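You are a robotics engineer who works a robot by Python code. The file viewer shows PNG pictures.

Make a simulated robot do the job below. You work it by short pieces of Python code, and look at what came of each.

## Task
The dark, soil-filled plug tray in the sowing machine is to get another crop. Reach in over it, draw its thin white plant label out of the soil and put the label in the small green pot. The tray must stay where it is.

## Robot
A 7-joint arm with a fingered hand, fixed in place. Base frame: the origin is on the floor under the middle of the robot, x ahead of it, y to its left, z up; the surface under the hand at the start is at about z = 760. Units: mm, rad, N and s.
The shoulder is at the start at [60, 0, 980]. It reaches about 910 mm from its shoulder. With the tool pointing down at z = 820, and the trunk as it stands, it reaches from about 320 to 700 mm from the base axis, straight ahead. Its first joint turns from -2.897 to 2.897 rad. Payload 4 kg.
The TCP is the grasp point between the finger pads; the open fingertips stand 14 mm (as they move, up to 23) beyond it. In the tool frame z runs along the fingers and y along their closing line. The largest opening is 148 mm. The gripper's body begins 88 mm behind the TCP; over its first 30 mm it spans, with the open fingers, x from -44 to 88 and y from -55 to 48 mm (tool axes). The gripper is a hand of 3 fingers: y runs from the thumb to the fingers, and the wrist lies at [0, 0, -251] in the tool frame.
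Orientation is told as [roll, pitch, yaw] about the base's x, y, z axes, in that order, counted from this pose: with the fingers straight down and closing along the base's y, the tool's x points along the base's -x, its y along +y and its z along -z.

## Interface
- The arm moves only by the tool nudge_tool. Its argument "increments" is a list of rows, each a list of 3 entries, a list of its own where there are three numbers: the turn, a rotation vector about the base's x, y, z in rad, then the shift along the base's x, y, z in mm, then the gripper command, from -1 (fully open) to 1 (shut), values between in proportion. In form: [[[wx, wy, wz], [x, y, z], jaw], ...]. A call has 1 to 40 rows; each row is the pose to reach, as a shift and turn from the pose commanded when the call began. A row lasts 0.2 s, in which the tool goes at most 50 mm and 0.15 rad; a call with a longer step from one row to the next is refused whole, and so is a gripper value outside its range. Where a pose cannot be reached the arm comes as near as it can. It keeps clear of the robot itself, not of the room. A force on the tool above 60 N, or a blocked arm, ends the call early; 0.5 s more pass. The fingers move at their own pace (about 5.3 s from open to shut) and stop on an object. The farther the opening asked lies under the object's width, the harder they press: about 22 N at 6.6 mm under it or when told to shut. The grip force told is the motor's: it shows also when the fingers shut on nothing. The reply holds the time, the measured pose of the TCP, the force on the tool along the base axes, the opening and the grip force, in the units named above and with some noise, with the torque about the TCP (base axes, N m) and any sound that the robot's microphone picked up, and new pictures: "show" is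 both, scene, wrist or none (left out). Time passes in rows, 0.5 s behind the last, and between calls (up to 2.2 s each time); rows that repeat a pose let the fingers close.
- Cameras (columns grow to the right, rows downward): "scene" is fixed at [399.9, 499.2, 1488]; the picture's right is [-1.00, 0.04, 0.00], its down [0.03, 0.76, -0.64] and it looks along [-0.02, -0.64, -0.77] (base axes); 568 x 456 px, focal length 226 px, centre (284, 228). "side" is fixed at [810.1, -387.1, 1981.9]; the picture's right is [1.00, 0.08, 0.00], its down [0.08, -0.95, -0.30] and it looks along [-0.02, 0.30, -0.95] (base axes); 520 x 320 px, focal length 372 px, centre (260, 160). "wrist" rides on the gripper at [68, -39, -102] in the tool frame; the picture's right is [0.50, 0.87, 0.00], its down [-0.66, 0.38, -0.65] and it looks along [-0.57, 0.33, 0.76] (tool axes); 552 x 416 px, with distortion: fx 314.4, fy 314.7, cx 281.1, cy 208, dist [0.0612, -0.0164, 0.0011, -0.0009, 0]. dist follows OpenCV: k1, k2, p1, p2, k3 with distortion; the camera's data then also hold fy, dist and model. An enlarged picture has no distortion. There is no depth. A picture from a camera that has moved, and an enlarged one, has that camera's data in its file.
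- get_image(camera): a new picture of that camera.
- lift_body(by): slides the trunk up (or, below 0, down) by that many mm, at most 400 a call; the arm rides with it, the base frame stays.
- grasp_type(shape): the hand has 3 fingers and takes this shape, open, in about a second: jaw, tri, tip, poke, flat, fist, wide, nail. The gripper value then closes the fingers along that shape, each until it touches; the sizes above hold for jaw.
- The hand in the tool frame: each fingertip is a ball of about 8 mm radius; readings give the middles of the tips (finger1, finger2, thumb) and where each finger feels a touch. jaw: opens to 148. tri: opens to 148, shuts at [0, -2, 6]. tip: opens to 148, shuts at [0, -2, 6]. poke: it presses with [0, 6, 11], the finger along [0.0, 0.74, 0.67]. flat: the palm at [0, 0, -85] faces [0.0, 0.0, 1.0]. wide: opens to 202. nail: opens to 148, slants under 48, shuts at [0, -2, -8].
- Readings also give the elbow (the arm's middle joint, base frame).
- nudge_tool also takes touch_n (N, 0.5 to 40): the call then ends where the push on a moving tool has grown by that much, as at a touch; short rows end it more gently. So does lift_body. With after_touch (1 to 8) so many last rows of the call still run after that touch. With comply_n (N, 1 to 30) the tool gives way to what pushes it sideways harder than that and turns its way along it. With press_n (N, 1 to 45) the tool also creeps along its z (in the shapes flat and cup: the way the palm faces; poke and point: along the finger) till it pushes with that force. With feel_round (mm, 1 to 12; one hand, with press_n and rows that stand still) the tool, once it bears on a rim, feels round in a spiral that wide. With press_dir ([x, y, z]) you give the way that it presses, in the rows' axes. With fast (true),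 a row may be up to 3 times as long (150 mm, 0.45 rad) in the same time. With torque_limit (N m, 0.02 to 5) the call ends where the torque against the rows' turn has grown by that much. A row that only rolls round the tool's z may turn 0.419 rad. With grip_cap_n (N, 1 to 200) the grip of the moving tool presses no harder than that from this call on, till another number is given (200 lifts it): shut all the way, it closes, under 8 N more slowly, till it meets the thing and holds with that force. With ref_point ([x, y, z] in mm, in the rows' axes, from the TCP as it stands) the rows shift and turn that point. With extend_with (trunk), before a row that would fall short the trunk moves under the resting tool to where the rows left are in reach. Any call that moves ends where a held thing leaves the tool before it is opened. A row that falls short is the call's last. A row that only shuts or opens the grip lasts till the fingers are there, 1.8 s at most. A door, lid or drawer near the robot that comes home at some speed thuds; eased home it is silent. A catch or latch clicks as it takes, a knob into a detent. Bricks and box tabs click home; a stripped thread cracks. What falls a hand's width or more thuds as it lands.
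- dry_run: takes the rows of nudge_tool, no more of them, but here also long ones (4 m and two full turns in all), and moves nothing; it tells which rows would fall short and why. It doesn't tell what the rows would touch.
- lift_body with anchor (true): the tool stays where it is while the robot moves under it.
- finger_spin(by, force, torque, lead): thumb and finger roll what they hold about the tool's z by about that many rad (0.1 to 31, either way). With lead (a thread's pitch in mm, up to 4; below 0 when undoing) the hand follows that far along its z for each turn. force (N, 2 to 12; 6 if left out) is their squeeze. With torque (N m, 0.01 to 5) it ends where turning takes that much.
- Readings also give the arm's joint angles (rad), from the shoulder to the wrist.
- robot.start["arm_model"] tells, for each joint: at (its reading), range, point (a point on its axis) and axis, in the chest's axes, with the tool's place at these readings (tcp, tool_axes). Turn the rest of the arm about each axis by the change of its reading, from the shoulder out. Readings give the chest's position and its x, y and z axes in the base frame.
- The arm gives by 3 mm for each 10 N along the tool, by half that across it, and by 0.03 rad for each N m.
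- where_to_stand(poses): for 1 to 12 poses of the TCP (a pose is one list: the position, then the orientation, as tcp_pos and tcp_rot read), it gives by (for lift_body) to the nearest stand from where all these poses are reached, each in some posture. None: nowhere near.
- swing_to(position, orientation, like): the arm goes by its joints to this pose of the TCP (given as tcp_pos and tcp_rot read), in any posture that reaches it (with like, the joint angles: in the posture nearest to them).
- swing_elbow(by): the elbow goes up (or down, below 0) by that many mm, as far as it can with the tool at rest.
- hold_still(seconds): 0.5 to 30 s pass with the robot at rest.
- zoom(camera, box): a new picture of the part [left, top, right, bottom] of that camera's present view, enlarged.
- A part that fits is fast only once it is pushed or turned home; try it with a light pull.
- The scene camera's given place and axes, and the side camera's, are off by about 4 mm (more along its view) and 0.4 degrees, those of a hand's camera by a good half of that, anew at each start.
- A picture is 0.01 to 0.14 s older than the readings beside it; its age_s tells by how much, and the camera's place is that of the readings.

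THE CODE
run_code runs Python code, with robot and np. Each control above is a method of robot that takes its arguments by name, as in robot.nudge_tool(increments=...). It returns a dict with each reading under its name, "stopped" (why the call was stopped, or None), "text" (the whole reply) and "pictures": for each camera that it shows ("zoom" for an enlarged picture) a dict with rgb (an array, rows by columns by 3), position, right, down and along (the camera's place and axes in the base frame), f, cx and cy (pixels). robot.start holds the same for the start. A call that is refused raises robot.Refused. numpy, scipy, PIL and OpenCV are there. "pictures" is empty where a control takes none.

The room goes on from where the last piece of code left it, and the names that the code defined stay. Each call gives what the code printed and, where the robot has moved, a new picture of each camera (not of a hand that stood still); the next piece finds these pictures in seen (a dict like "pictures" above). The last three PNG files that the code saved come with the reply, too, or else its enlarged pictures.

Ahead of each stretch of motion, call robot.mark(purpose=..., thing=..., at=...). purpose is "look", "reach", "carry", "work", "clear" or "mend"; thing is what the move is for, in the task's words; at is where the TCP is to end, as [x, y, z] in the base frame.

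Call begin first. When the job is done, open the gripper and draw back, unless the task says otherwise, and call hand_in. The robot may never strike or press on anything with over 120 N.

Request:
begin()

```text
The code runs in /workdir/runs/start0.
time: 0.0
tcp_pos: [521.3, 107.8, 1163.4]
tcp_rot: [0.0, -0.001, 0.0]
contact_force: [0.5, 0.2, 0.3]
moment: [0.0, -0.01, 0.01]
finger_gap: 147.6
gripper_force: 0.1
shape: jaw
fingertips: [[70.8, 40.6, 5.6], [-71.8, 40.6, 6.0], [0.0, -81.9, 6.1]]
joint angles: [-0.216, 0.473, 0.028, 0.726, -0.014, 1.944, -1.335]
elbow: [243.3, 39.0, 1262.2]
trunk travel left (down, up): [-415.0, 175.0]
chest position: [-0.5, 0.4, 979.2]
chest axes: [[1.0, 0.0, -0.0001], [0.0, 1.0, -0.0001], [0.0001, 0.0001, 1.0]]
at 0 s; pictures: scene, wrist, side
```

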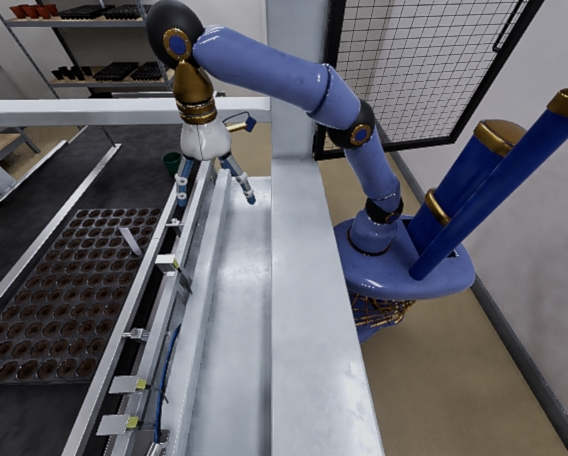

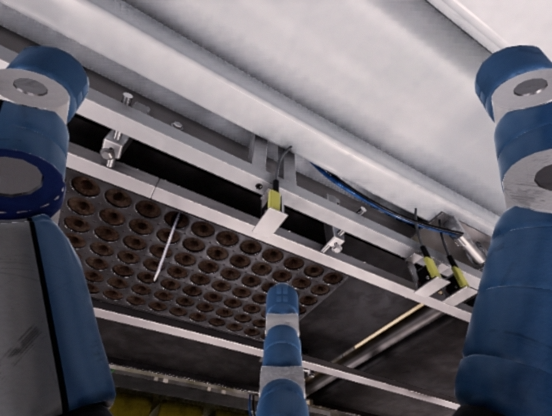

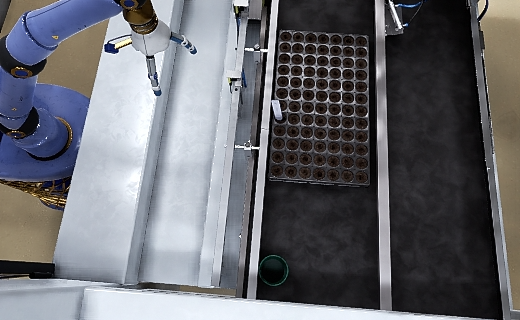

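```python
from PIL import Image
print(robot.start.keys())
print(robot.start['arm_model'])
for k,v in robot.start['pictures'].items():
    print(k,{a:b for a,b in v.items() if a!='rgb'})
z1=robot.zoom(camera='side',box=[250,80,310,140])['pictures']['zoom']
z2=robot.zoom(camera='scene',box=[100,210,160,270])['pictures']['zoom']
z3=robot.zoom(camera='wrist',box=[120,200,220,300])['pictures']['zoom']
for z in (z1,z2,z3): print(z['rgb'].shape,{a:b for a,b in z.items() if a!='rgb'})
```

```text
dict_keys(['stopped', 'text', 'time', 'tcp_pos', 'tcp_rot', 'contact_force', 'moment', 'finger_gap', 'gripper_force', 'shape', 'fingertips', 'joint angles', 'elbow', 'trunk travel left (down, up)', 'chest position', 'chest axes', 'pictures', 'arm_model'])
{'at': [-0.21625, 0.47211, 0.02793, 0.72536, -0.01344, 1.94412, -1.33465], 'range': [[-2.86234, 2.86234], [-1.46608, 2.05949], [-2.56563, 2.56563], [0.03491, 2.56563], [-2.86234, 2.86234], [-2.00713, 2.00713], [-3.00197, 3.00197]], 'point': [[59.9, -0.1, -161.7], [59.9, -0.1, 0.2], [104.8, 9.8, 90.1], [241.0, 40.7, 283.4], [321.8, 59.6, 355.1], [520.9, 107.5, 435.4], [520.9, 107.6, 365.4]], 'axis': [[0.0001, 0.0001, -1.0], [-0.2146, 0.9767, 0.0001], [0.4441, 0.0975, 0.8906], [-0.2388, 0.971, 0.0127], [0.9052, 0.2178, 0.3649], [-0.234, 0.9722, 0.0002], [0.0001, 0.0002, -1.0]], 'slides': [False, False, False, False, False, False, False], 'tcp': [520.9, 107.6, 184.7], 'tool_axes': [[-1.0, -0.0001, -0.0001], [-0.0001, 1.0, 0.0002], [0.0001, 0.0002, -1.0]]}
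scene {'position': array([ 399.9,  499.2, 1488. ]), 'right': array([-0.9994,  0.0356,  0.    ]), 'down': array([ 0.0273,  0.7647, -0.6438]), 'along': array([-0.0229, -0.6434, -0.7652]), 'f': 226.2, 'cx': 284.0, 'cy': 228.0, 'age_s': 0.089}
wrist {'position': array([ 452.6,   69.3, 1265.6]), 'right': array([-4.981e-01,  8.671e-01,  1.000e-04]), 'down': array([0.6571, 0.3774, 0.6526]), 'along': array([ 0.5658,  0.3251, -0.7576]), 'f': 314.4, 'cx': 281.1, 'cy': 208.0, 'fy': 314.7, 'dist': array([ 0.0612, -0.0164,  0.0011, -0.0009,  0.    ]), 'model': 'radial', 'age_s': 0.101}
side {'position': array([ 810.1, -387.1, 1981.9]), 'right': array([0.9968, 0.0795, 0.    ]), 'down': array([ 0.0759, -0.9512, -0.2991]), 'along': array([-0.0238,  0.2981, -0.9542]), 'f': 371.8, 'cx': 260.0, 'cy': 160.0, 'age_s': 0.096}
(320, 520, 3) {'position': array([ 810.1, -387.1, 1981.9]), 'right': array([0.9968, 0.0795, 0.    ]), 'down': array([ 0.0759, -0.9512, -0.2991]), 'along': array([-0.0238,  0.2981, -0.9542]), 'f': 1983.0, 'cx': 153.3, 'cy': 426.7, 'age_s': 0.096}
(456, 568, 3) {'position': array([ 399.9,  499.2, 1488. ]), 'right': array([-0.9994,  0.0356,  0.    ]), 'down': array([ 0.0273,  0.7647, -0.6438]), 'along': array([-0.0229, -0.6434, -0.7652]), 'f': 1719.4, 'cx': 1454.4, 'cy': 136.8, 'age_s': 0.089}
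(417, 552, 3) {'position': array([ 452.6,   69.3, 1265.6]), 'right': array([-4.981e-01,  8.671e-01,  1.000e-04]), 'down': array([0.6571, 0.3774, 0.6526]), 'along': array([ 0.5658,  0.3251, -0.7576]), 'f': 1323.7, 'cx': 737.2, 'cy': 33.4, 'age_s': 0.101}
at 0 s; pictures: 002_zoom.png, 003_zoom.png, 004_zoom.png
```

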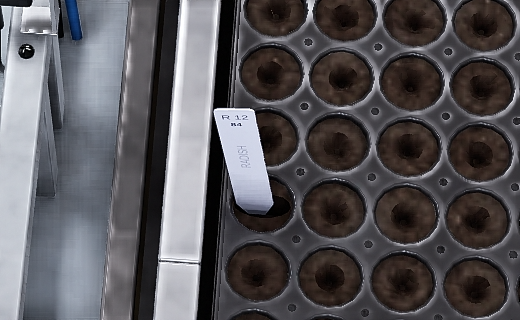

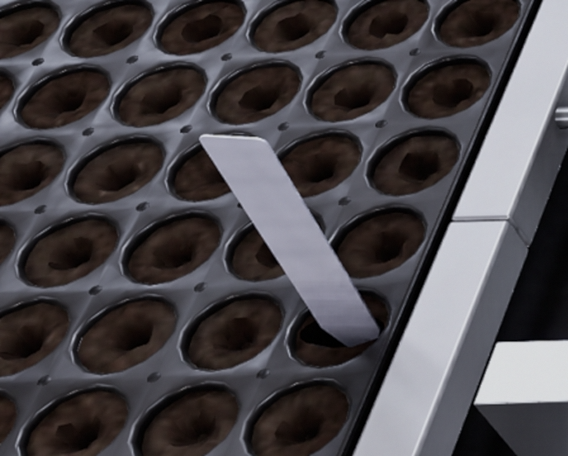

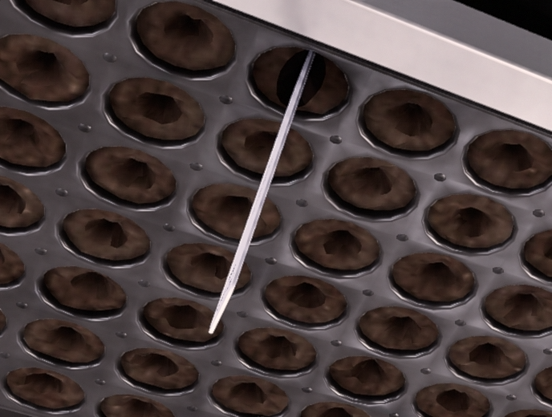

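```python
import cv2
def ray(c,u,v):
    if 'dist' in c and c.get('dist') is not None:
        K=np.array([[c['f'],0,c['cx']],[0,c.get('fy',c['f']),c['cy']],[0,0,1]])
        p=cv2.undistortPoints(np.array([[[u,v]]],float),K,np.array(c['dist']))[0,0]
        a,b=p
    else:
        a=(u-c['cx'])/c['f'];b=(v-c['cy'])/c['f']
    d=a*np.array(c['right'])+b*np.array(c['down'])+np.array(c['along'])
    return np.array(c['position'],float),d/np.linalg.norm(d)
def tri(*obs):
    A=np.zeros((3,3));b=np.zeros(3);R=[]
    for c,u,v in obs:
        o,d=ray(c,u,v);M=np.eye(3)-np.outer(d,d);A+=M;b+=M@o;R.append((o,M))
    p=np.linalg.solve(A,b)
    return p.round(1),[round(float(np.linalg.norm(M@(p-o))),1) for o,M in R]
def proj(c,p):
    q=np.array(p,float)-np.array(c['position'])
    x,y,z=q@np.array(c['right']),q@np.array(c['down']),q@np.array(c['along'])
    if 'dist' in c and c.get('dist') is not None:
        K=np.array([[c['f'],0,c['cx']],[0,c.get('fy',c['f']),c['cy']],[0,0,1]])
        return cv2.projectPoints(np.array([[x,y,z]]),np.zeros(3),np.zeros(3),K,np.array(c['dist']))[0][0,0]
    return np.array([c['cx']+c['f']*x/z,c['cy']+c['f']*y/z])
def onz(c,u,v,z):
    o,d=ray(c,u,v);return (o+d*(z-o[2])/d[2]).round(1)
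print('top -x',tri((z1,213,108),(z2,267,138)))
print('top +x',tri((z1,254,109),(z2,199,136)), tri((z1,254,109),(z2,199,136),(z3,211,333)))
print('sh -x',tri((z1,236,203),(z2,380,332)))
print('sh +x',tri((z1,273,203),(z2,323,330)))
print('entry +x',tri((z1,266,213),(z2,350,347)))
z4=robot.zoom(camera='side',box=[235,235,315,305])['pictures']['zoom']
z5=robot.zoom(camera='scene',box=[145,135,205,195])['pictures']['zoom']
z6=robot.zoom(camera='side',box=[160,60,400,320])['pictures']['zoom']
```

```text
top -x (array([ 804.5,   93.4, 1022.8]), [0.9, 0.9])
top +x (array([ 826.5,   93.5, 1025.1]), [1.1, 1.1]) (array([ 825.7,   94.7, 1021.2]), [0.1, 4.4, 4.3])
sh -x (array([821.9,  93.6, 901.2]), [1.3, 1.3])
sh +x (array([843.5,  93.9, 904.1]), [1.0, 1.0])
entry +x (array([840. ,  93.1, 890.2]), [0.8, 0.8])
at 0 s; pictures: 005_zoom.png, 006_zoom.png, 007_zoom.png
```

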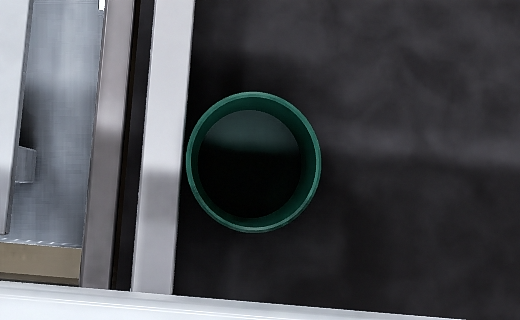

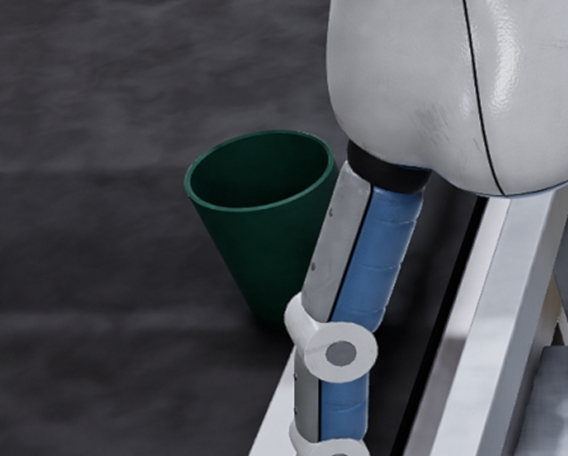

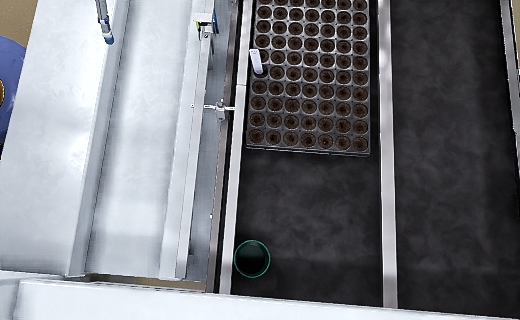

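```python
print('pot rim c',tri((z4,254,162),(z5,260,170)))
p,_=tri((z4,254,162),(z5,260,170))
for uv in [(186,162),(322,162),(254,92),(254,233)]: print(onz(z4,*uv,p[2]))
for uv in [(184,183),(336,158),(275,129),(240,211)]: print(onz(z5,*uv,p[2]))
z7=robot.zoom(camera='scene',box=[0,60,340,260])['pictures']['zoom']
z8=robot.zoom(camera='side',box=[0,200,260,320])['pictures']['zoom']
z9=robot.zoom(camera='scene',box=[80,140,300,340])['pictures']['zoom']
```

```text
pot rim c (array([ 846.2, -368.3,  944.3]), [0.9, 0.9])
[ 805.7 -371.9  944.3]
[ 885.  -365.6  944.3]
[ 842.6 -329.1  944.3]
[ 848.1 -408.   944.3]
[ 885.6 -356.5  944.3]
[ 807.6 -378.5  944.3]
[ 850.3 -409.9  944.3]
[ 846.7 -328.2  944.3]
at 0 s; pictures: 008_zoom.png, 009_zoom.png, 010_zoom.png
```

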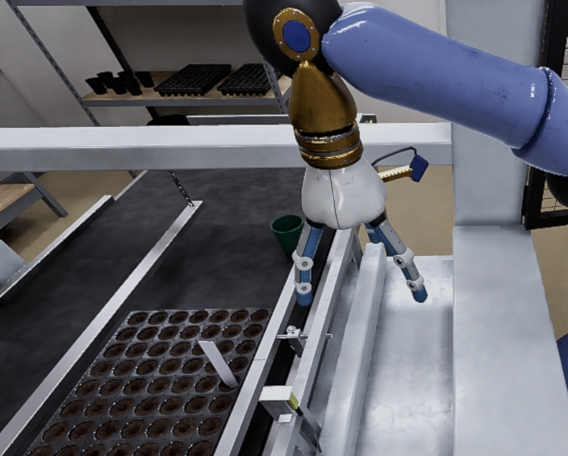

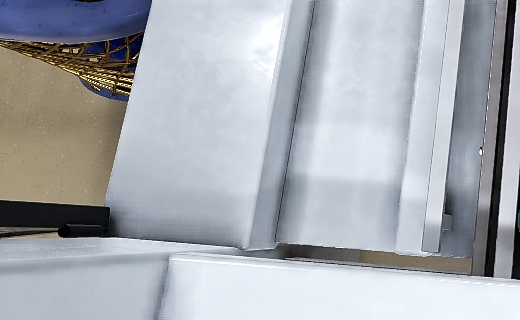

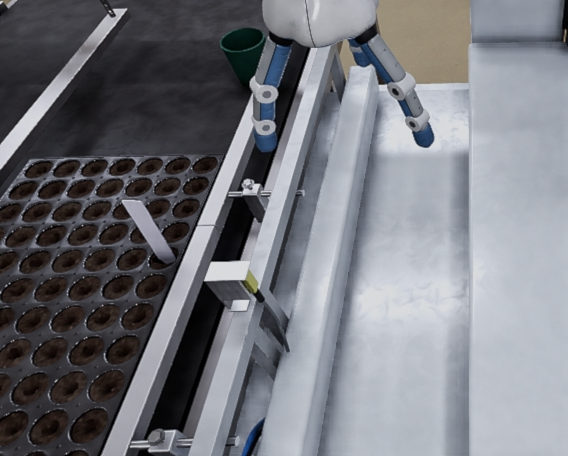

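```python
za=robot.zoom(camera='scene',box=[230,80,330,190])['pictures']['zoom']
zb=robot.zoom(camera='side',box=[200,0,290,110])['pictures']['zoom']
zc=robot.zoom(camera='side',box=[40,250,160,320])['pictures']['zoom']
print('beam corner',tri((z8,170,255),(z7,452,143)))
print('ledge far corner +x',tri((z8,247,247),(z9,470,44)))
print('bar end',tri((z8,396,250),(z9,375,66)))
print('trough end',tri((z8,278,243),(z9,468,85)))
```

```text
beam corner (array([ 420.8, -441.8, 1103.8]), [1.2, 1.2])
ledge far corner +x (array([ 426.8, -436.8,  879.4]), [1.8, 1.8])
bar end (array([ 629.4, -425.9,  838.2]), [2.5, 2.5])
trough end (array([ 436.8, -432.2,  778.5]), [3.3, 3.3])
at 0 s; pictures: 011_zoom.png, 012_zoom.png, 013_zoom.png
```

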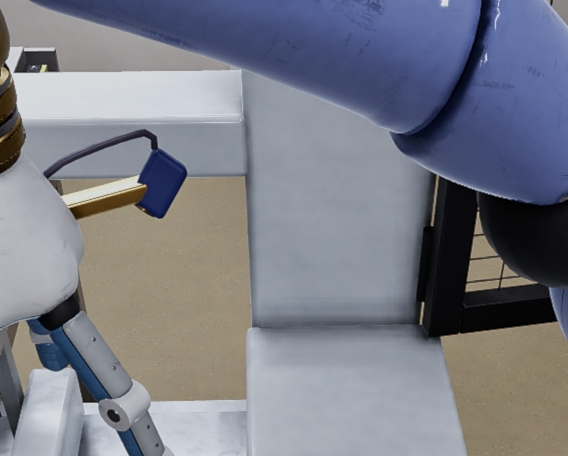

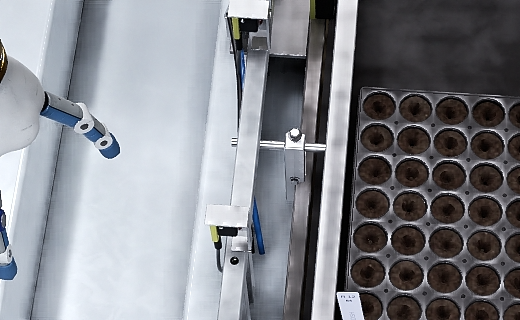

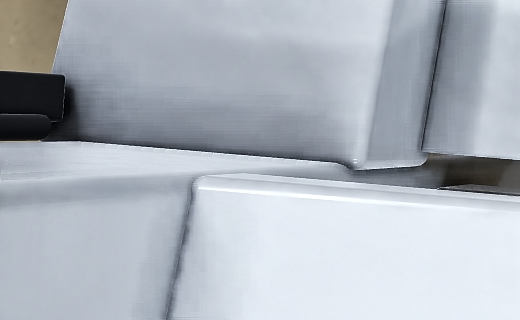

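```python
zd=robot.zoom(camera='side',box=[215,65,285,160])['pictures']['zoom']
ze=robot.zoom(camera='scene',box=[140,205,220,290])['pictures']['zoom']
zf=robot.zoom(camera='wrist',box=[90,80,320,250])['pictures']['zoom']
```

```text
at 0 s; pictures: 014_zoom.png, 015_zoom.png, 016_zoom.png
```

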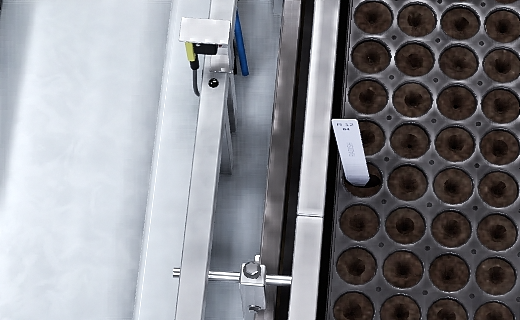

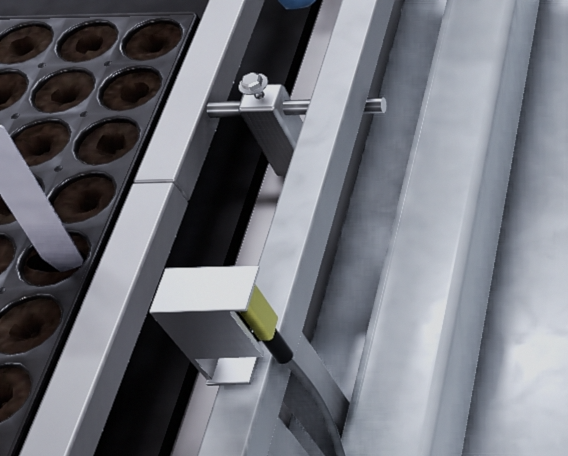

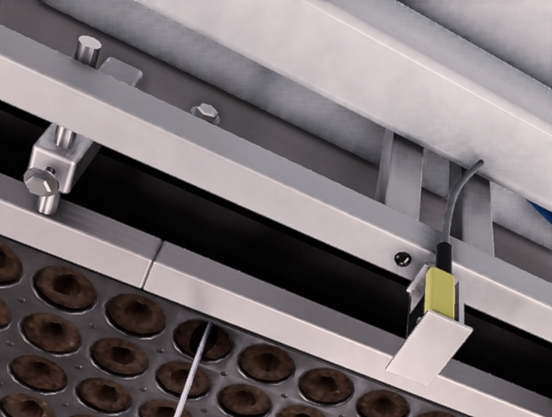

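```python
zg=robot.zoom(camera='scene',box=[185,100,265,190])['pictures']['zoom']
zh=robot.zoom(camera='side',box=[95,10,205,100])['pictures']['zoom']
zi=robot.zoom(camera='side',box=[190,235,300,305])['pictures']['zoom']
```

```text
at 0 s; pictures: 017_zoom.png, 018_zoom.png, 019_zoom.png
```

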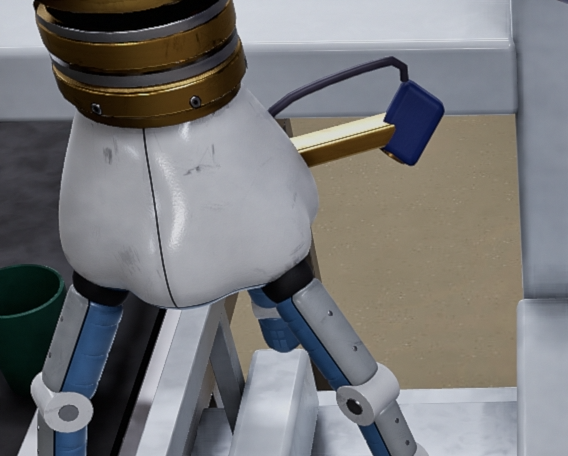

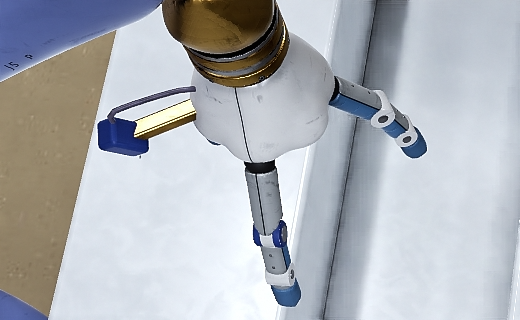

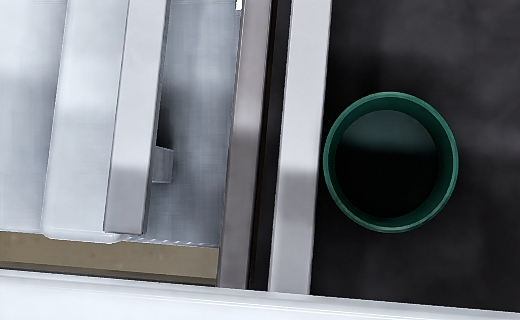

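```python
print('clamp bolt',tri((zd,252,269),(ze,253,83),(zf,40,183)))
print('rod end',tri((zd,174,272),(ze,384,105),(zf,89,43)))
print('rail seam -x',tri((zd,297,215),(ze,173,182),(zf,162,242)))
print('rail seam +x',tri((zd,323,217),(ze,134,182),(zf,142,287)))
print('sensor top c1',tri((zd,179,41),(ze,258,267),(zf,427,313)))
print('sensor top c2',tri((zd,228,44),(ze,165,268),(zf,387,371)))
print('sensor top c3',tri((zd,231,20),(ze,150,312),(zf,428,385)))
print('bar screw',tri((zd,213,83),(zf,403,259)))
print('cam box',tri((zg,415,122),(zh,122,136)))
print('cable',tri((zg,398,62),(zh,112,113)))
print('thumb tip',tri((zg,279,333),(zh,286,293)))
print('cell rim centre',tri((z1,263,203),(z2,340,332),(z3,300,82)))
for c in (zg,zh): print(proj(c,[452.6,69.3,1265.6]), proj(c,[521.3,107.8-81.9,1163.4-6.1]))
print(proj(zh,[521.3+71.8,107.8+40.6,1163.4-6]))
from scipy.spatial.transform import Rotation as Rot
am=robot.start['arm_model']
def fk(q,chest=np.array([-0.5,0.4,979.2])):
    T=np.eye(4);pts=[]
    for i in range(7):
        a=np.array(am['axis'][i]);p=np.array(am['point'][i]);a=a/np.linalg.norm(a)
        pts.append(T[:3,:3]@p+T[:3,3]+chest)
        R=Rot.from_rotvec(a*(q[i]-am['at'][i])).as_matrix()
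        M=np.eye(4);M[:3,:3]=R;M[:3,3]=p-R@p
        T=T@M
    return T[:3,:3]@np.array(am['tcp'])+T[:3,3]+chest,T[:3,:3]@np.array(am['tool_axes']).T,np.array(pts)
print(fk(robot.start['joint angles']))
```

```text
clamp bolt (array([742.2, -13.7, 927.4]), [0.9, 4.8, 5.2])
rod end (array([669.2, -13.8, 903.8]), [1.5, 4.3, 5.3])
rail seam -x (array([776.1,  49.1, 904.6]), [2.9, 10.3, 11.9])
rail seam +x (array([801.7,  48.4, 910. ]), [0.9, 5.1, 5.5])
sensor top c1 (array([663.5, 170.7, 999.2]), [1.1, 3.9, 4.2])
sensor top c2 (array([706.8, 171. , 999.8]), [1.3, 4.5, 5.0])
sensor top c3 (array([706.8, 194.6, 998.8]), [0.9, 4.3, 4.9])
bar screw (array([689.4, 170.8, 923.3]), [0.0, 0.0])
cam box (array([ 448.9,   60.2, 1281.7]), [0.3, 0.3])
cable (array([ 452.1,   60.9, 1304.5]), [0.2, 0.2])
thumb tip (array([ 527.5,   21.8, 1163.6]), [2.0, 2.0])
cell rim centre (array([836.6,  94.9, 898.4]), [0.5, 4.3, 4.5])
[408.02957675 174.81118999] [297.40263516 347.42988145]
[140.10066952 138.93486233] [283.34491623 290.87044227]
[409.72634939 145.35633581]
(array([ 520.57938873,  107.81004735, 1163.29467048]), array([[-9.99999336e-01, -6.68681845e-05, -1.15903263e-03],
       [-6.62028425e-05,  9.99999848e-01, -5.91332400e-04],
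       [ 1.15909196e-03, -5.91245293e-04, -9.99999178e-01]]), array([[5.94000000e+01, 3.00000000e-01, 8.17500000e+02],
       [5.94000040e+01, 2.99995952e-01, 9.79400000e+02],
       [1.04380612e+02, 1.02059193e+01, 1.06925904e+03],
       [2.40755713e+02, 4.11112232e+01, 1.26243470e+03],
       [3.21666387e+02, 6.00191022e+01, 1.33400770e+03],
       [5.20894996e+02, 1.07908431e+02, 1.41399447e+03],
       [5.20806897e+02, 1.07953040e+02, 1.34399447e+03]]))
at 0 s; pictures: none, as the robot has not moved
```

```python
R0=np.diag([-1.,1,-1])
def Rt(theta_deg,yaw_deg=0):
    # theta: tool axis below the horizontal
    return Rot.from_euler('xyz',[0,-np.radians(90-theta_deg),np.radians(yaw_deg)]).as_matrix()@R0
cmd={'p':np.array([521.0,107.8,1163.5]),'R':R0.copy(),'g':-1.0}
def gval(op): return float(np.clip(1-2*op/148,-1,1))
def rows_of(poses):
    return [[Rot.from_matrix(R@cmd['R'].T).as_rotvec().tolist(),(np.array(p)-cmd['p']).tolist(),float(g)] for p,R,g in poses]
def ease(t): return 0.5-0.5*np.cos(np.pi*t)
def seg(p0,R_0,p1,R_1,n,g,e=ease):
    rv=Rot.from_matrix(R_1@R_0.T).as_rotvec()
    return [(p0+(np.array(p1)-p0)*e((i+1)/n),Rot.from_rotvec(rv*e((i+1)/n)).as_matrix()@R_0,g) for i in range(n)]
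def go(poses,**kw):
    r=robot.nudge_tool(increments=rows_of(poses),**kw)
    if r['stopped'] is None:
        cmd['p']=np.array(poses[-1][0],float);cmd['R']=poses[-1][1];cmd['g']=poses[-1][2]
    print(r['text']);return r
def ik_follow(q,poses,chest=np.array([-0.5,0.4,979.2])):
    q=np.array(q,float);out=[]
    for p,R,g in poses:
        for it in range(60):
            pp,RR,_=fk(q,chest)
            e=np.r_[(p-pp)/300,Rot.from_matrix(R@RR.T).as_rotvec()]
            if np.linalg.norm(e)<1e-4:break
            J=np.zeros((6,7))
            for j in range(7):
                dq=q.copy();dq[j]+=1e-5;p2,R2,_=fk(dq,chest)
                J[:,j]=np.r_[(p2-pp)/300,Rot.from_matrix(R2@RR.T).as_rotvec()]/1e-5
            q+=J.T@np.linalg.solve(J@J.T+1e-3*np.eye(6),e)
        out.append(q.copy())
    return np.array(out)
TH=33
Rg=Rt(TH)
u=np.array([-0.140,0,0.990])
G=np.array([812,98.5,1020])-20*u
Pg=G-Rg@np.array([0,-2.9,6]);Ppre=Pg-55*Rg[:,2]
print(Pg,Ppre)
path1=seg(cmd['p'],cmd['R'],Ppre,Rg,17,gval(50))
path2=seg(Ppre,Rg,Pg,Rg,5,gval(50))
print(robot.dry_run(increments=rows_of(path1+path2))['text'])
Q=ik_follow(robot.start['joint angles'],path1+path2);print(Q.round(2)[::2]);print(fk(Q[-1])[2].round())
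for th in (25,28,30,33):
    print(th,robot.where_to_stand(poses=[[822,-357,1105,0,-np.radians(90-th),np.radians(-25)],[828,-360,990,0,-np.radians(90-th),np.radians(-25)]])['text'])
```

```text
[ 809.76797659  101.4        1003.46783421] [ 763.64109536  101.4        1033.42298114]
every row is in reach
fingertips at the last pose, as now bent (base frame): [[776.0, 142.0, 942.0], [853.0, 142.0, 1061.0], [815.0, 19.0, 1001.0]]
[[-0.22  0.47  0.03  0.73 -0.02  1.93 -1.34]
 [-0.22  0.44  0.02  0.81 -0.03  1.82 -1.34]
 [-0.22  0.4   0.02  0.94 -0.05  1.61 -1.35]
 [-0.22  0.37  0.01  1.1  -0.08  1.32 -1.34]
 [-0.23  0.36 -0.01  1.25 -0.13  1.01 -1.31]
 [-0.24  0.38 -0.04  1.37 -0.19  0.7  -1.26]
 [-0.28  0.43 -0.1   1.44 -0.27  0.44 -1.17]
 [-0.33  0.48 -0.18  1.46 -0.34  0.28 -1.08]
 [-0.36  0.5  -0.23  1.47 -0.35  0.22 -1.05]
 [-0.33  0.56 -0.2   1.41 -0.34  0.22 -1.06]
 [-0.29  0.65 -0.17  1.3  -0.33  0.23 -1.08]]
[[  59.    0.  818.]
 [  59.    0.  979.]
 [ 119.   18. 1059.]
 [ 287.   61. 1222.]
 [ 396.   77. 1219.]
 [ 600.  101. 1140.]
 [ 658.  101. 1102.]]
25 by: 100.0
28 by: None
30 by: None
33 by: None
at 0 s; pictures: scene, wrist, side
```

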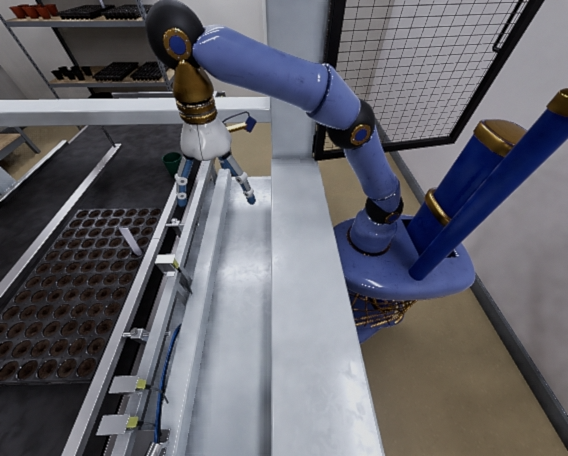

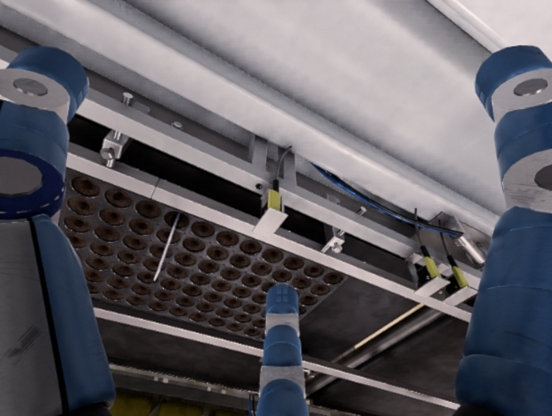

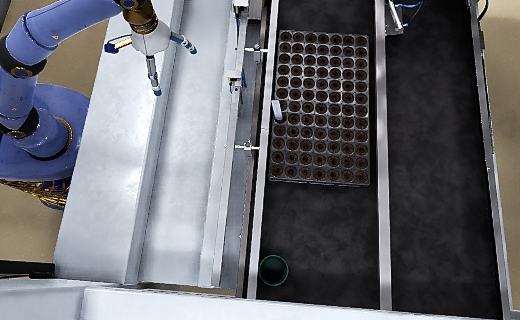

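```python
for th in (25,28,30):
    ps=[(Pg,Rg,0),(np.array([822,-357,1005.]),Rt(th,-25),0),(np.array([828,-360,890.]),Rt(th,-25),0)]
    print(th,robot.dry_run(increments=rows_of(ps))['text'])
    path=seg(Pg,Rg,ps[1][0],ps[1][1],10,0)+seg(ps[1][0],ps[1][1],ps[2][0],ps[2][1],4,0)
    Q2=ik_follow(Q[-1],path);print(Q2.round(2)[1::3]);print(fk(Q2[-1])[2].round()[3])
zj=robot.zoom(camera='side',box=[260,165,380,200])['pictures']['zoom']
zk=robot.zoom(camera='scene',box=[0,350,110,400])['pictures']['zoom']
zl=robot.zoom(camera='side',box=[270,15,390,50])['pictures']['zoom']
```

```text
25 every row is in reach
fingertips at the last pose, as now bent (base frame): [[823.0, -313.0, 824.0], [877.0, -338.0, 953.0], [798.0, -437.0, 889.0]]
[[-0.23  0.65 -0.17  1.32 -0.33  0.19 -1.1 ]
 [ 0.1   0.67 -0.08  1.31 -0.32  0.1  -1.19]
 [ 0.43  0.85  0.09  1.01 -0.32  0.16 -1.31]
 [ 0.49  0.95  0.12  0.9  -0.32  0.17 -1.33]
 [ 0.44  1.08 -0.01  0.94 -0.3  -0.02 -1.26]]
[ 345. -133. 1104.]
28 every row is in reach
fingertips at the last pose, as now bent (base frame): [[820.0, -311.0, 826.0], [880.0, -339.0, 951.0], [798.0, -437.0, 888.0]]
[[-0.22  0.65 -0.16  1.31 -0.32  0.2  -1.1 ]
 [ 0.12  0.67 -0.04  1.29 -0.3   0.15 -1.22]
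 [ 0.45  0.87  0.12  0.95 -0.28  0.25 -1.37]
 [ 0.5   0.97  0.15  0.82 -0.28  0.28 -1.4 ]
 [ 0.46  1.09  0.06  0.88 -0.28  0.09 -1.34]]
[ 343. -139. 1101.]
30 every row is in reach
fingertips at the last pose, as now bent (base frame): [[818.0, -310.0, 827.0], [882.0, -340.0, 950.0], [798.0, -437.0, 888.0]]
[[-0.22  0.65 -0.15  1.31 -0.32  0.21 -1.11]
 [ 0.14  0.68 -0.02  1.27 -0.29  0.19 -1.24]
 [ 0.45  0.89  0.13  0.9  -0.26  0.32 -1.4 ]
 [ 0.5   0.99  0.16  0.76 -0.25  0.35 -1.43]
 [ 0.47  1.11  0.09  0.84 -0.26  0.16 -1.38]]
[ 343. -142. 1098.]
at 0 s; pictures: scene, wrist, side, 029_zoom.png, 030_zoom.png, 031_zoom.png
```

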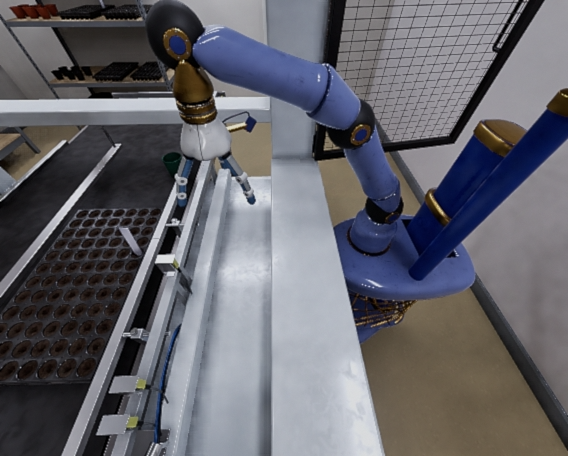

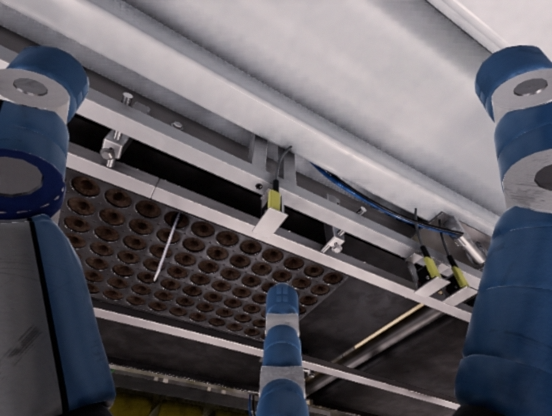

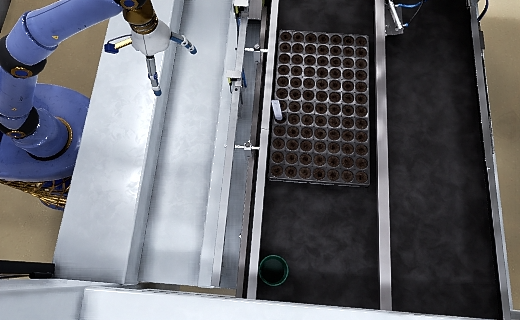

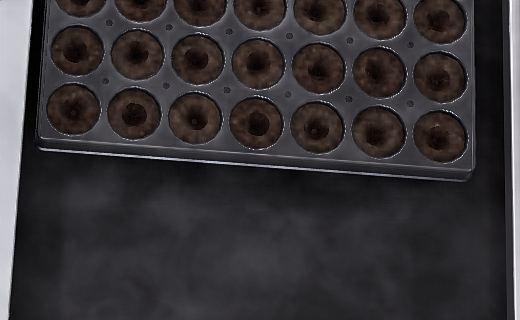

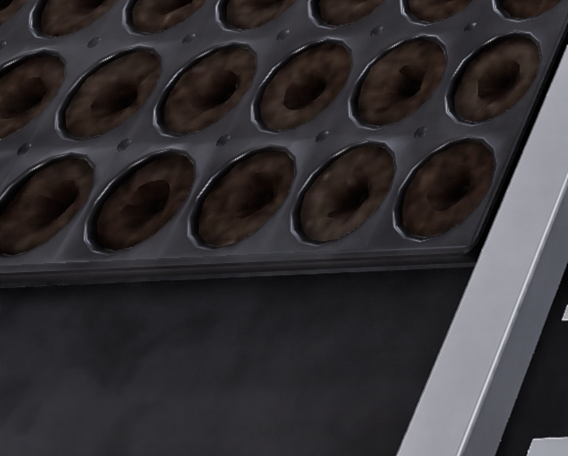

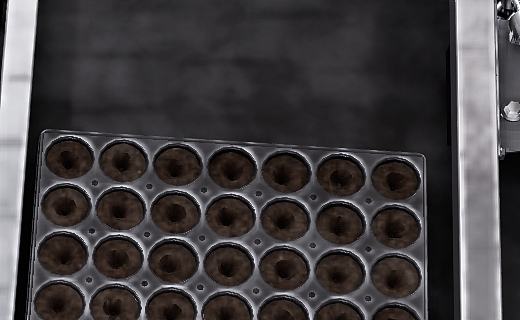

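```python
TH=31
Rg=Rt(TH)
Pg=G-Rg@np.array([0,-2.9,6]);Ppre=Pg-55*Rg[:,2]
robot.mark(purpose='reach',thing='white plant label',at=Pg.round().tolist())
r=go(seg(cmd['p'],cmd['R'],Ppre,Rg,17,gval(46)))
r1=r
```

```text
time: 3.9
tcp_pos: [762.7, 102.3, 1033.5]
tcp_rot: [-0.003, -1.028, 0.004]
contact_force: [0.5, -0.4, -0.6]
moment: [-0.02, 0.01, 0.0]
finger_gap: 43.9
gripper_force: 0.1
shape: jaw
fingertips: [[26.4, 14.8, 5.5], [-25.7, 15.5, 6.3], [0.0, -30.8, 6.1]]
joint angles: [-0.412, 0.494, -0.29, 1.515, -0.41, 0.148, -0.97]
elbow: [236.7, 65.4, 1261.1]
joints allow a turn about the tool's z of: [5.411, -2.618]
trunk travel left (down, up): [-415.0, 175.0]
chest position: [-0.6, 0.4, 979.2]
chest axes: [[1.0, 0.0, 0.0], [0.0, 1.0, -0.0001], [0.0, 0.0001, 1.0]]
at 4 s; pictures: scene, wrist, side
```

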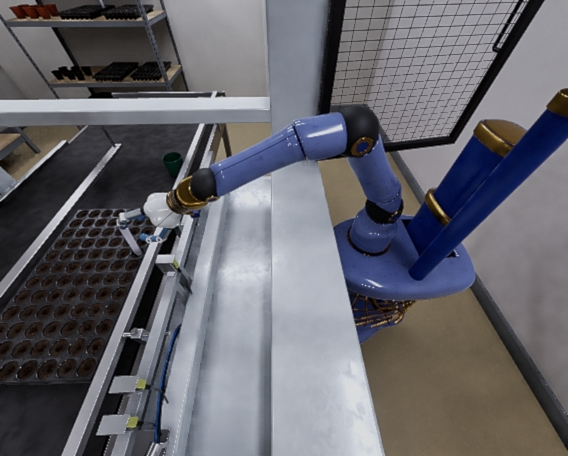

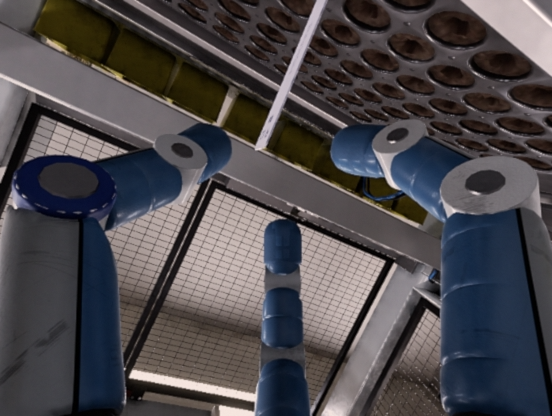

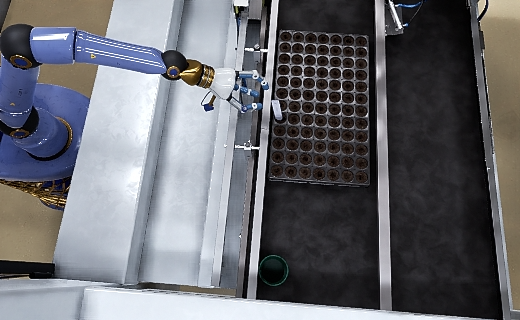

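```python
from PIL import ImageDraw
def Rm(r): return Rot.from_euler('xyz',r['tcp_rot']).as_matrix()@R0
def tips(r): return np.array(r['tcp_pos'])+np.array(r['fingertips'])@Rm(r).T
def overlay(c,pts,name,rad=8):
    im=Image.fromarray(c['rgb']);d=ImageDraw.Draw(im)
    for p in pts:
        uv=proj(c,p);rr=rad*c['f']/((np.array(p)-c['position'])@c['along'])
        d.ellipse([uv[0]-rr,uv[1]-rr,uv[0]+rr,uv[1]+rr],outline=(255,0,0));d.point(tuple(uv),fill=(255,255,0))
        print(name,np.round(p,1),uv.round(1),round(rr,1))
    im.save(name)
w1=robot.zoom(camera='wrist',box=[170,60,400,260])['pictures']['zoom']
s1=robot.zoom(camera='side',box=[230,75,300,125])['pictures']['zoom']
c1=robot.zoom(camera='scene',box=[105,205,165,260])['pictures']['zoom']
T=tips(r1)
overlay(w1,T,'w1.png');overlay(s1,T,'s1.png');overlay(c1,T,'c1.png')
```

```text
w1.png [ 753.8  117.  1008. ] [407.2 187.8] 42.9
w1.png [ 781.3  117.9 1052.2] [270.3 356.7] 34.4
w1.png [ 768.    71.5 1030.4] [125.7 186.2] 42.7
s1.png [ 753.8  117.  1008. ] [192.6 120.1] 17.6
s1.png [ 781.3  117.9 1052.2] [254.3  75.5] 18.3
s1.png [ 768.    71.5 1030.4] [215.4 191.7] 18.2
c1.png [ 753.8  117.  1008. ] [380.8 272.6] 24.8
c1.png [ 781.3  117.9 1052.2] [220.3 188.6] 26.3
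c1.png [ 768.    71.5 1030.4] [354.6 122.6] 24.3
at 4 s; pictures: w1.png, s1.png, c1.png
```

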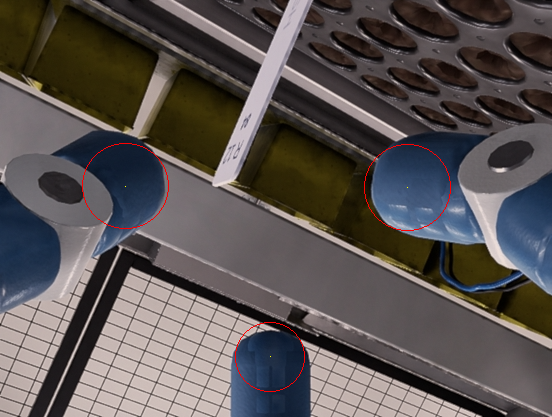

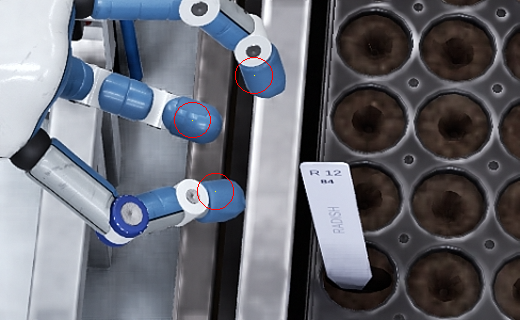

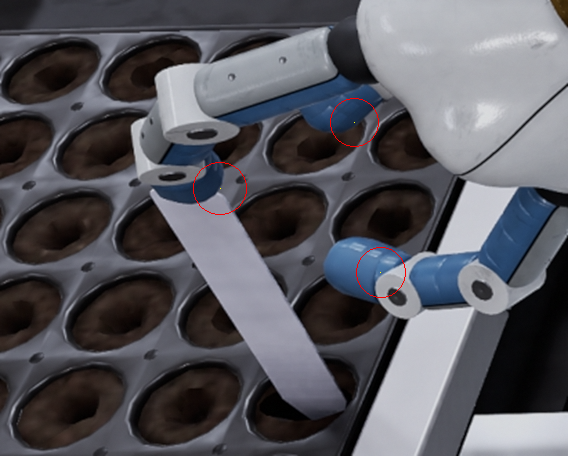

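```python
def fitrot(c,pts,uvs):
    a=np.array([ray(c,*uv)[1] for uv in uvs]).mean(0);a/=np.linalg.norm(a)
    b=np.array([(p-c['position'])/np.linalg.norm(p-c['position']) for p in pts]).mean(0);b/=np.linalg.norm(b)
    return Rot.from_rotvec(np.cross(a,b))
Cs=fitrot(s1,T,[(204,126),(267,81),(227,199)]);Cc=fitrot(c1,T,[(350,264),(193,177),(326,109)])
print(np.degrees(Cs.as_rotvec()),np.degrees(Cc.as_rotvec()))
def cor(c,C):
    d=dict(c)
    for k in ('right','down','along'): d[k]=C.apply(c[k])
    return d
A=tri((cor(z1,Cs),213,108),(cor(z2,Cc),267,138));B=tri((cor(z1,Cs),254,109),(cor(z2,Cc),199,136))
C_=tri((cor(z1,Cs),236,203),(cor(z2,Cc),380,332));D=tri((cor(z1,Cs),273,203),(cor(z2,Cc),323,330))
print(A,B,C_,D)
for p in (A,B,C_,D): print(proj(w1,p[0]),proj(z3,p[0]))
print('with wrist -x',tri((cor(z1,Cs),213,108),(cor(z2,Cc),267,138),(w1,229,183)))
print('with wrist +x',tri((cor(z1,Cs),254,109),(cor(z2,Cc),199,136),(w1,215,186),(z3,211,333)))
w2=robot.zoom(camera='wrist',box=[225,90,305,165])['pictures']['zoom']
overlay(w2,[A[0],B[0],A[0]*.8+C_[0]*.2,B[0]*.8+D[0]*.2],'w2.png',0.7)
```

```text
[0.12734432 0.26046942 0.12823181] [ 0.26101603  0.56887288 -0.28330076]
(array([ 797.5,   96.4, 1019.6]), [1.0, 1.0]) (array([ 819.5,   96.5, 1021.8]), [0.9, 0.9]) (array([814.3,  96.7, 897.8]), [0.8, 0.8]) (array([835.9,  97. , 900.6]), [1.1, 1.1])
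[234.00140041 184.31915182] [234.20189287 292.22860001]
[213.82876374 187.92723688] [211.88739293 337.81713481]
[ 430.80961512 -270.85628005] [316.47721809  54.88122322]
[ 388.97015186 -213.80950271] [297.35582158  96.95390995]
with wrist -x (array([ 797.6,   95.9, 1019.7]), [1.2, 1.0, 0.7])
with wrist +x (array([ 819.4,   96.3, 1021.2]), [1.2, 0.7, 0.2, 0.9])
w2.png [ 797.5   96.4 1019.6] [276.3 327.8] 7.8
w2.png [ 819.5   96.5 1021.8] [222.4 337.4] 6.9
w2.png [800.9  96.5 995.2] [383.6  79.7] 7.7
w2.png [822.8  96.6 997.6] [317.6 119.2] 6.8
at 4 s; pictures: w2.png
```

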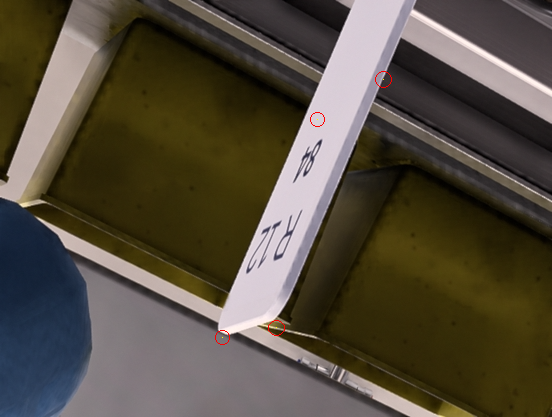

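```python
top=np.array([808.5,96.3,1020.3]);u=np.array([-0.135,-0.003,0.991]);u/=np.linalg.norm(u)
G=top-20*u
Pg=G-Rg@np.array([0,-2.9,6])+np.array([0,-0.5,-1.0])
robot.mark(purpose='reach',thing='white plant label',at=Pg.round().tolist())
r2=go(seg(cmd['p'],cmd['R'],Pg,Rg,6,gval(28)))
T=tips(r2);print(T)
w=robot.zoom(camera='wrist',box=[170,100,400,300])['pictures']['zoom']
s=robot.zoom(camera='side',box=[245,80,305,130])['pictures']['zoom']
c=robot.zoom(camera='scene',box=[105,210,160,260])['pictures']['zoom']
```

```text
time: 5.5
tcp_pos: [806.5, 98.5, 1003.3]
tcp_rot: [-0.003, -1.028, 0.004]
contact_force: [0.1, -0.1, -0.1]
moment: [-0.01, -0.03, -0.02]
finger_gap: 28.2
gripper_force: 0.0
shape: jaw
fingertips: [[18.7, 11.1, 6.2], [-18.1, 11.2, 6.2], [-0.3, -22.4, 6.5]]
joint angles: [-0.316, 0.644, -0.209, 1.349, -0.394, 0.157, -1.0]
elbow: [283.3, 65.4, 1230.5]
joints allow a turn about the tool's z of: [5.236, -2.618]
trunk travel left (down, up): [-415.0, 175.0]
chest position: [-0.4, 0.4, 979.2]
chest axes: [[1.0, 0.0, -0.0002], [0.0, 1.0, -0.0001], [0.0002, 0.0001, 1.0]]
[[ 802.13390232  109.56397425  984.06810813]
 [ 821.1419999   109.74000739 1015.57860223]
 [ 812.25276528   76.10343266 1000.23414565]]
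at 6 s; pictures: scene, wrist, side, 040_zoom.png, 041_zoom.png, 042_zoom.png
```

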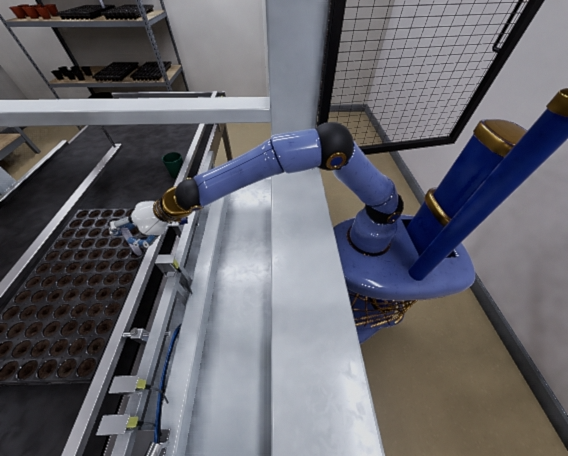

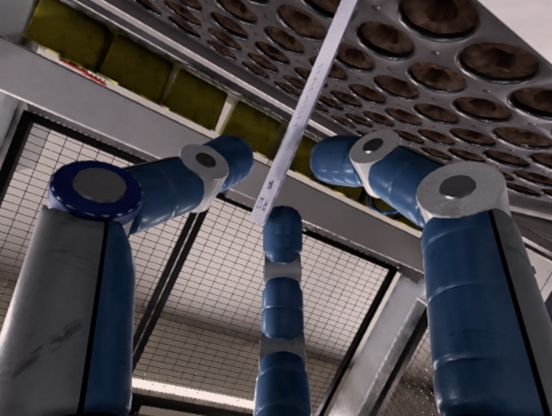

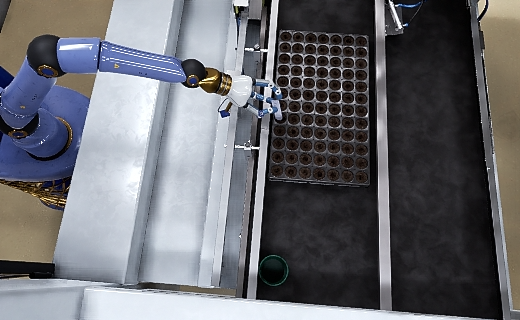

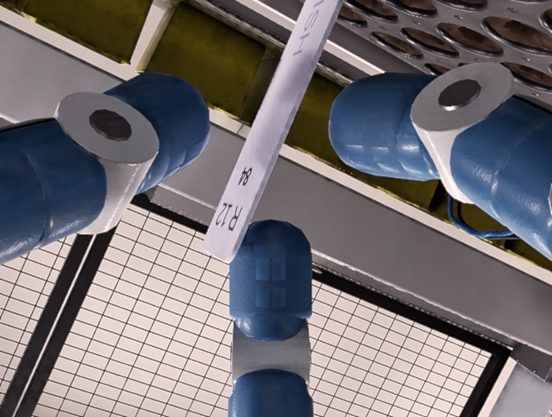

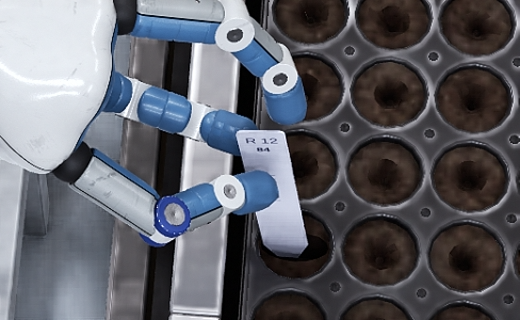

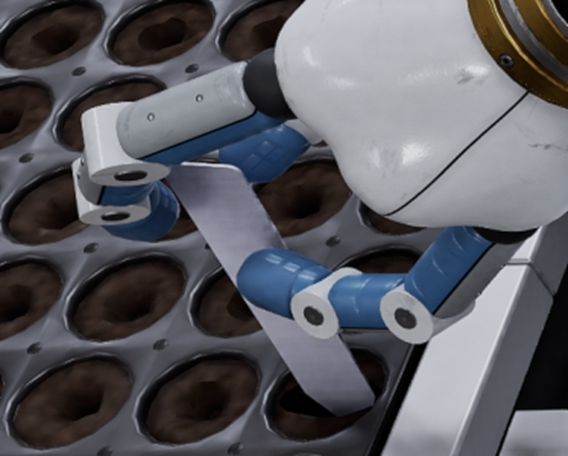

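```python
r3=go([(cmd['p'],cmd['R'],1.0)]*2,grip_cap_n=12)
T=tips(r3);print(T)
w=robot.zoom(camera='wrist',box=[170,60,400,260])['pictures']['zoom']
s=robot.zoom(camera='side',box=[245,80,305,130])['pictures']['zoom']
c=robot.zoom(camera='scene',box=[105,210,160,260])['pictures']['zoom']
```

```text
time: 7.5
tcp_pos: [806.4, 98.3, 1003.2]
tcp_rot: [-0.005, -1.028, 0.004]
contact_force: [0.4, 0.0, 0.3]
mean force: [0.0, -0.15, 0.03]
moment: [-0.02, 0.02, -0.04]
finger_gap: 0.0
gripper_force: 11.7
shape: jaw
fingertips: [[5.9, 3.8, 5.0], [-6.1, 3.8, 5.4], [-0.1, -8.4, 6.0]]
touch: [[2.6, 0.8, 4.3], [-3.2, 0.2, 5.2], [-0.4, -2.1, 6.7]]
joint angles: [-0.318, 0.644, -0.211, 1.349, -0.394, 0.155, -0.998]
elbow: [282.9, 65.6, 1227.6]
joints allow a turn about the tool's z of: [5.236, -2.618]
trunk travel left (down, up): [-415.0, 175.0]
chest position: [-0.5, 0.3, 979.2]
chest axes: [[1.0, -0.0001, -0.0001], [0.0001, 1.0, 0.0], [0.0001, 0.0, 1.0]]
[[ 807.63490269  102.07992244  995.55557709]
 [ 814.17575008  102.10408596 1005.62417835]
 [ 811.58691002   89.89078544 1000.2081653 ]]
at 8 s; pictures: scene, wrist, side, 045_zoom.png, 046_zoom.png, 047_zoom.png
```

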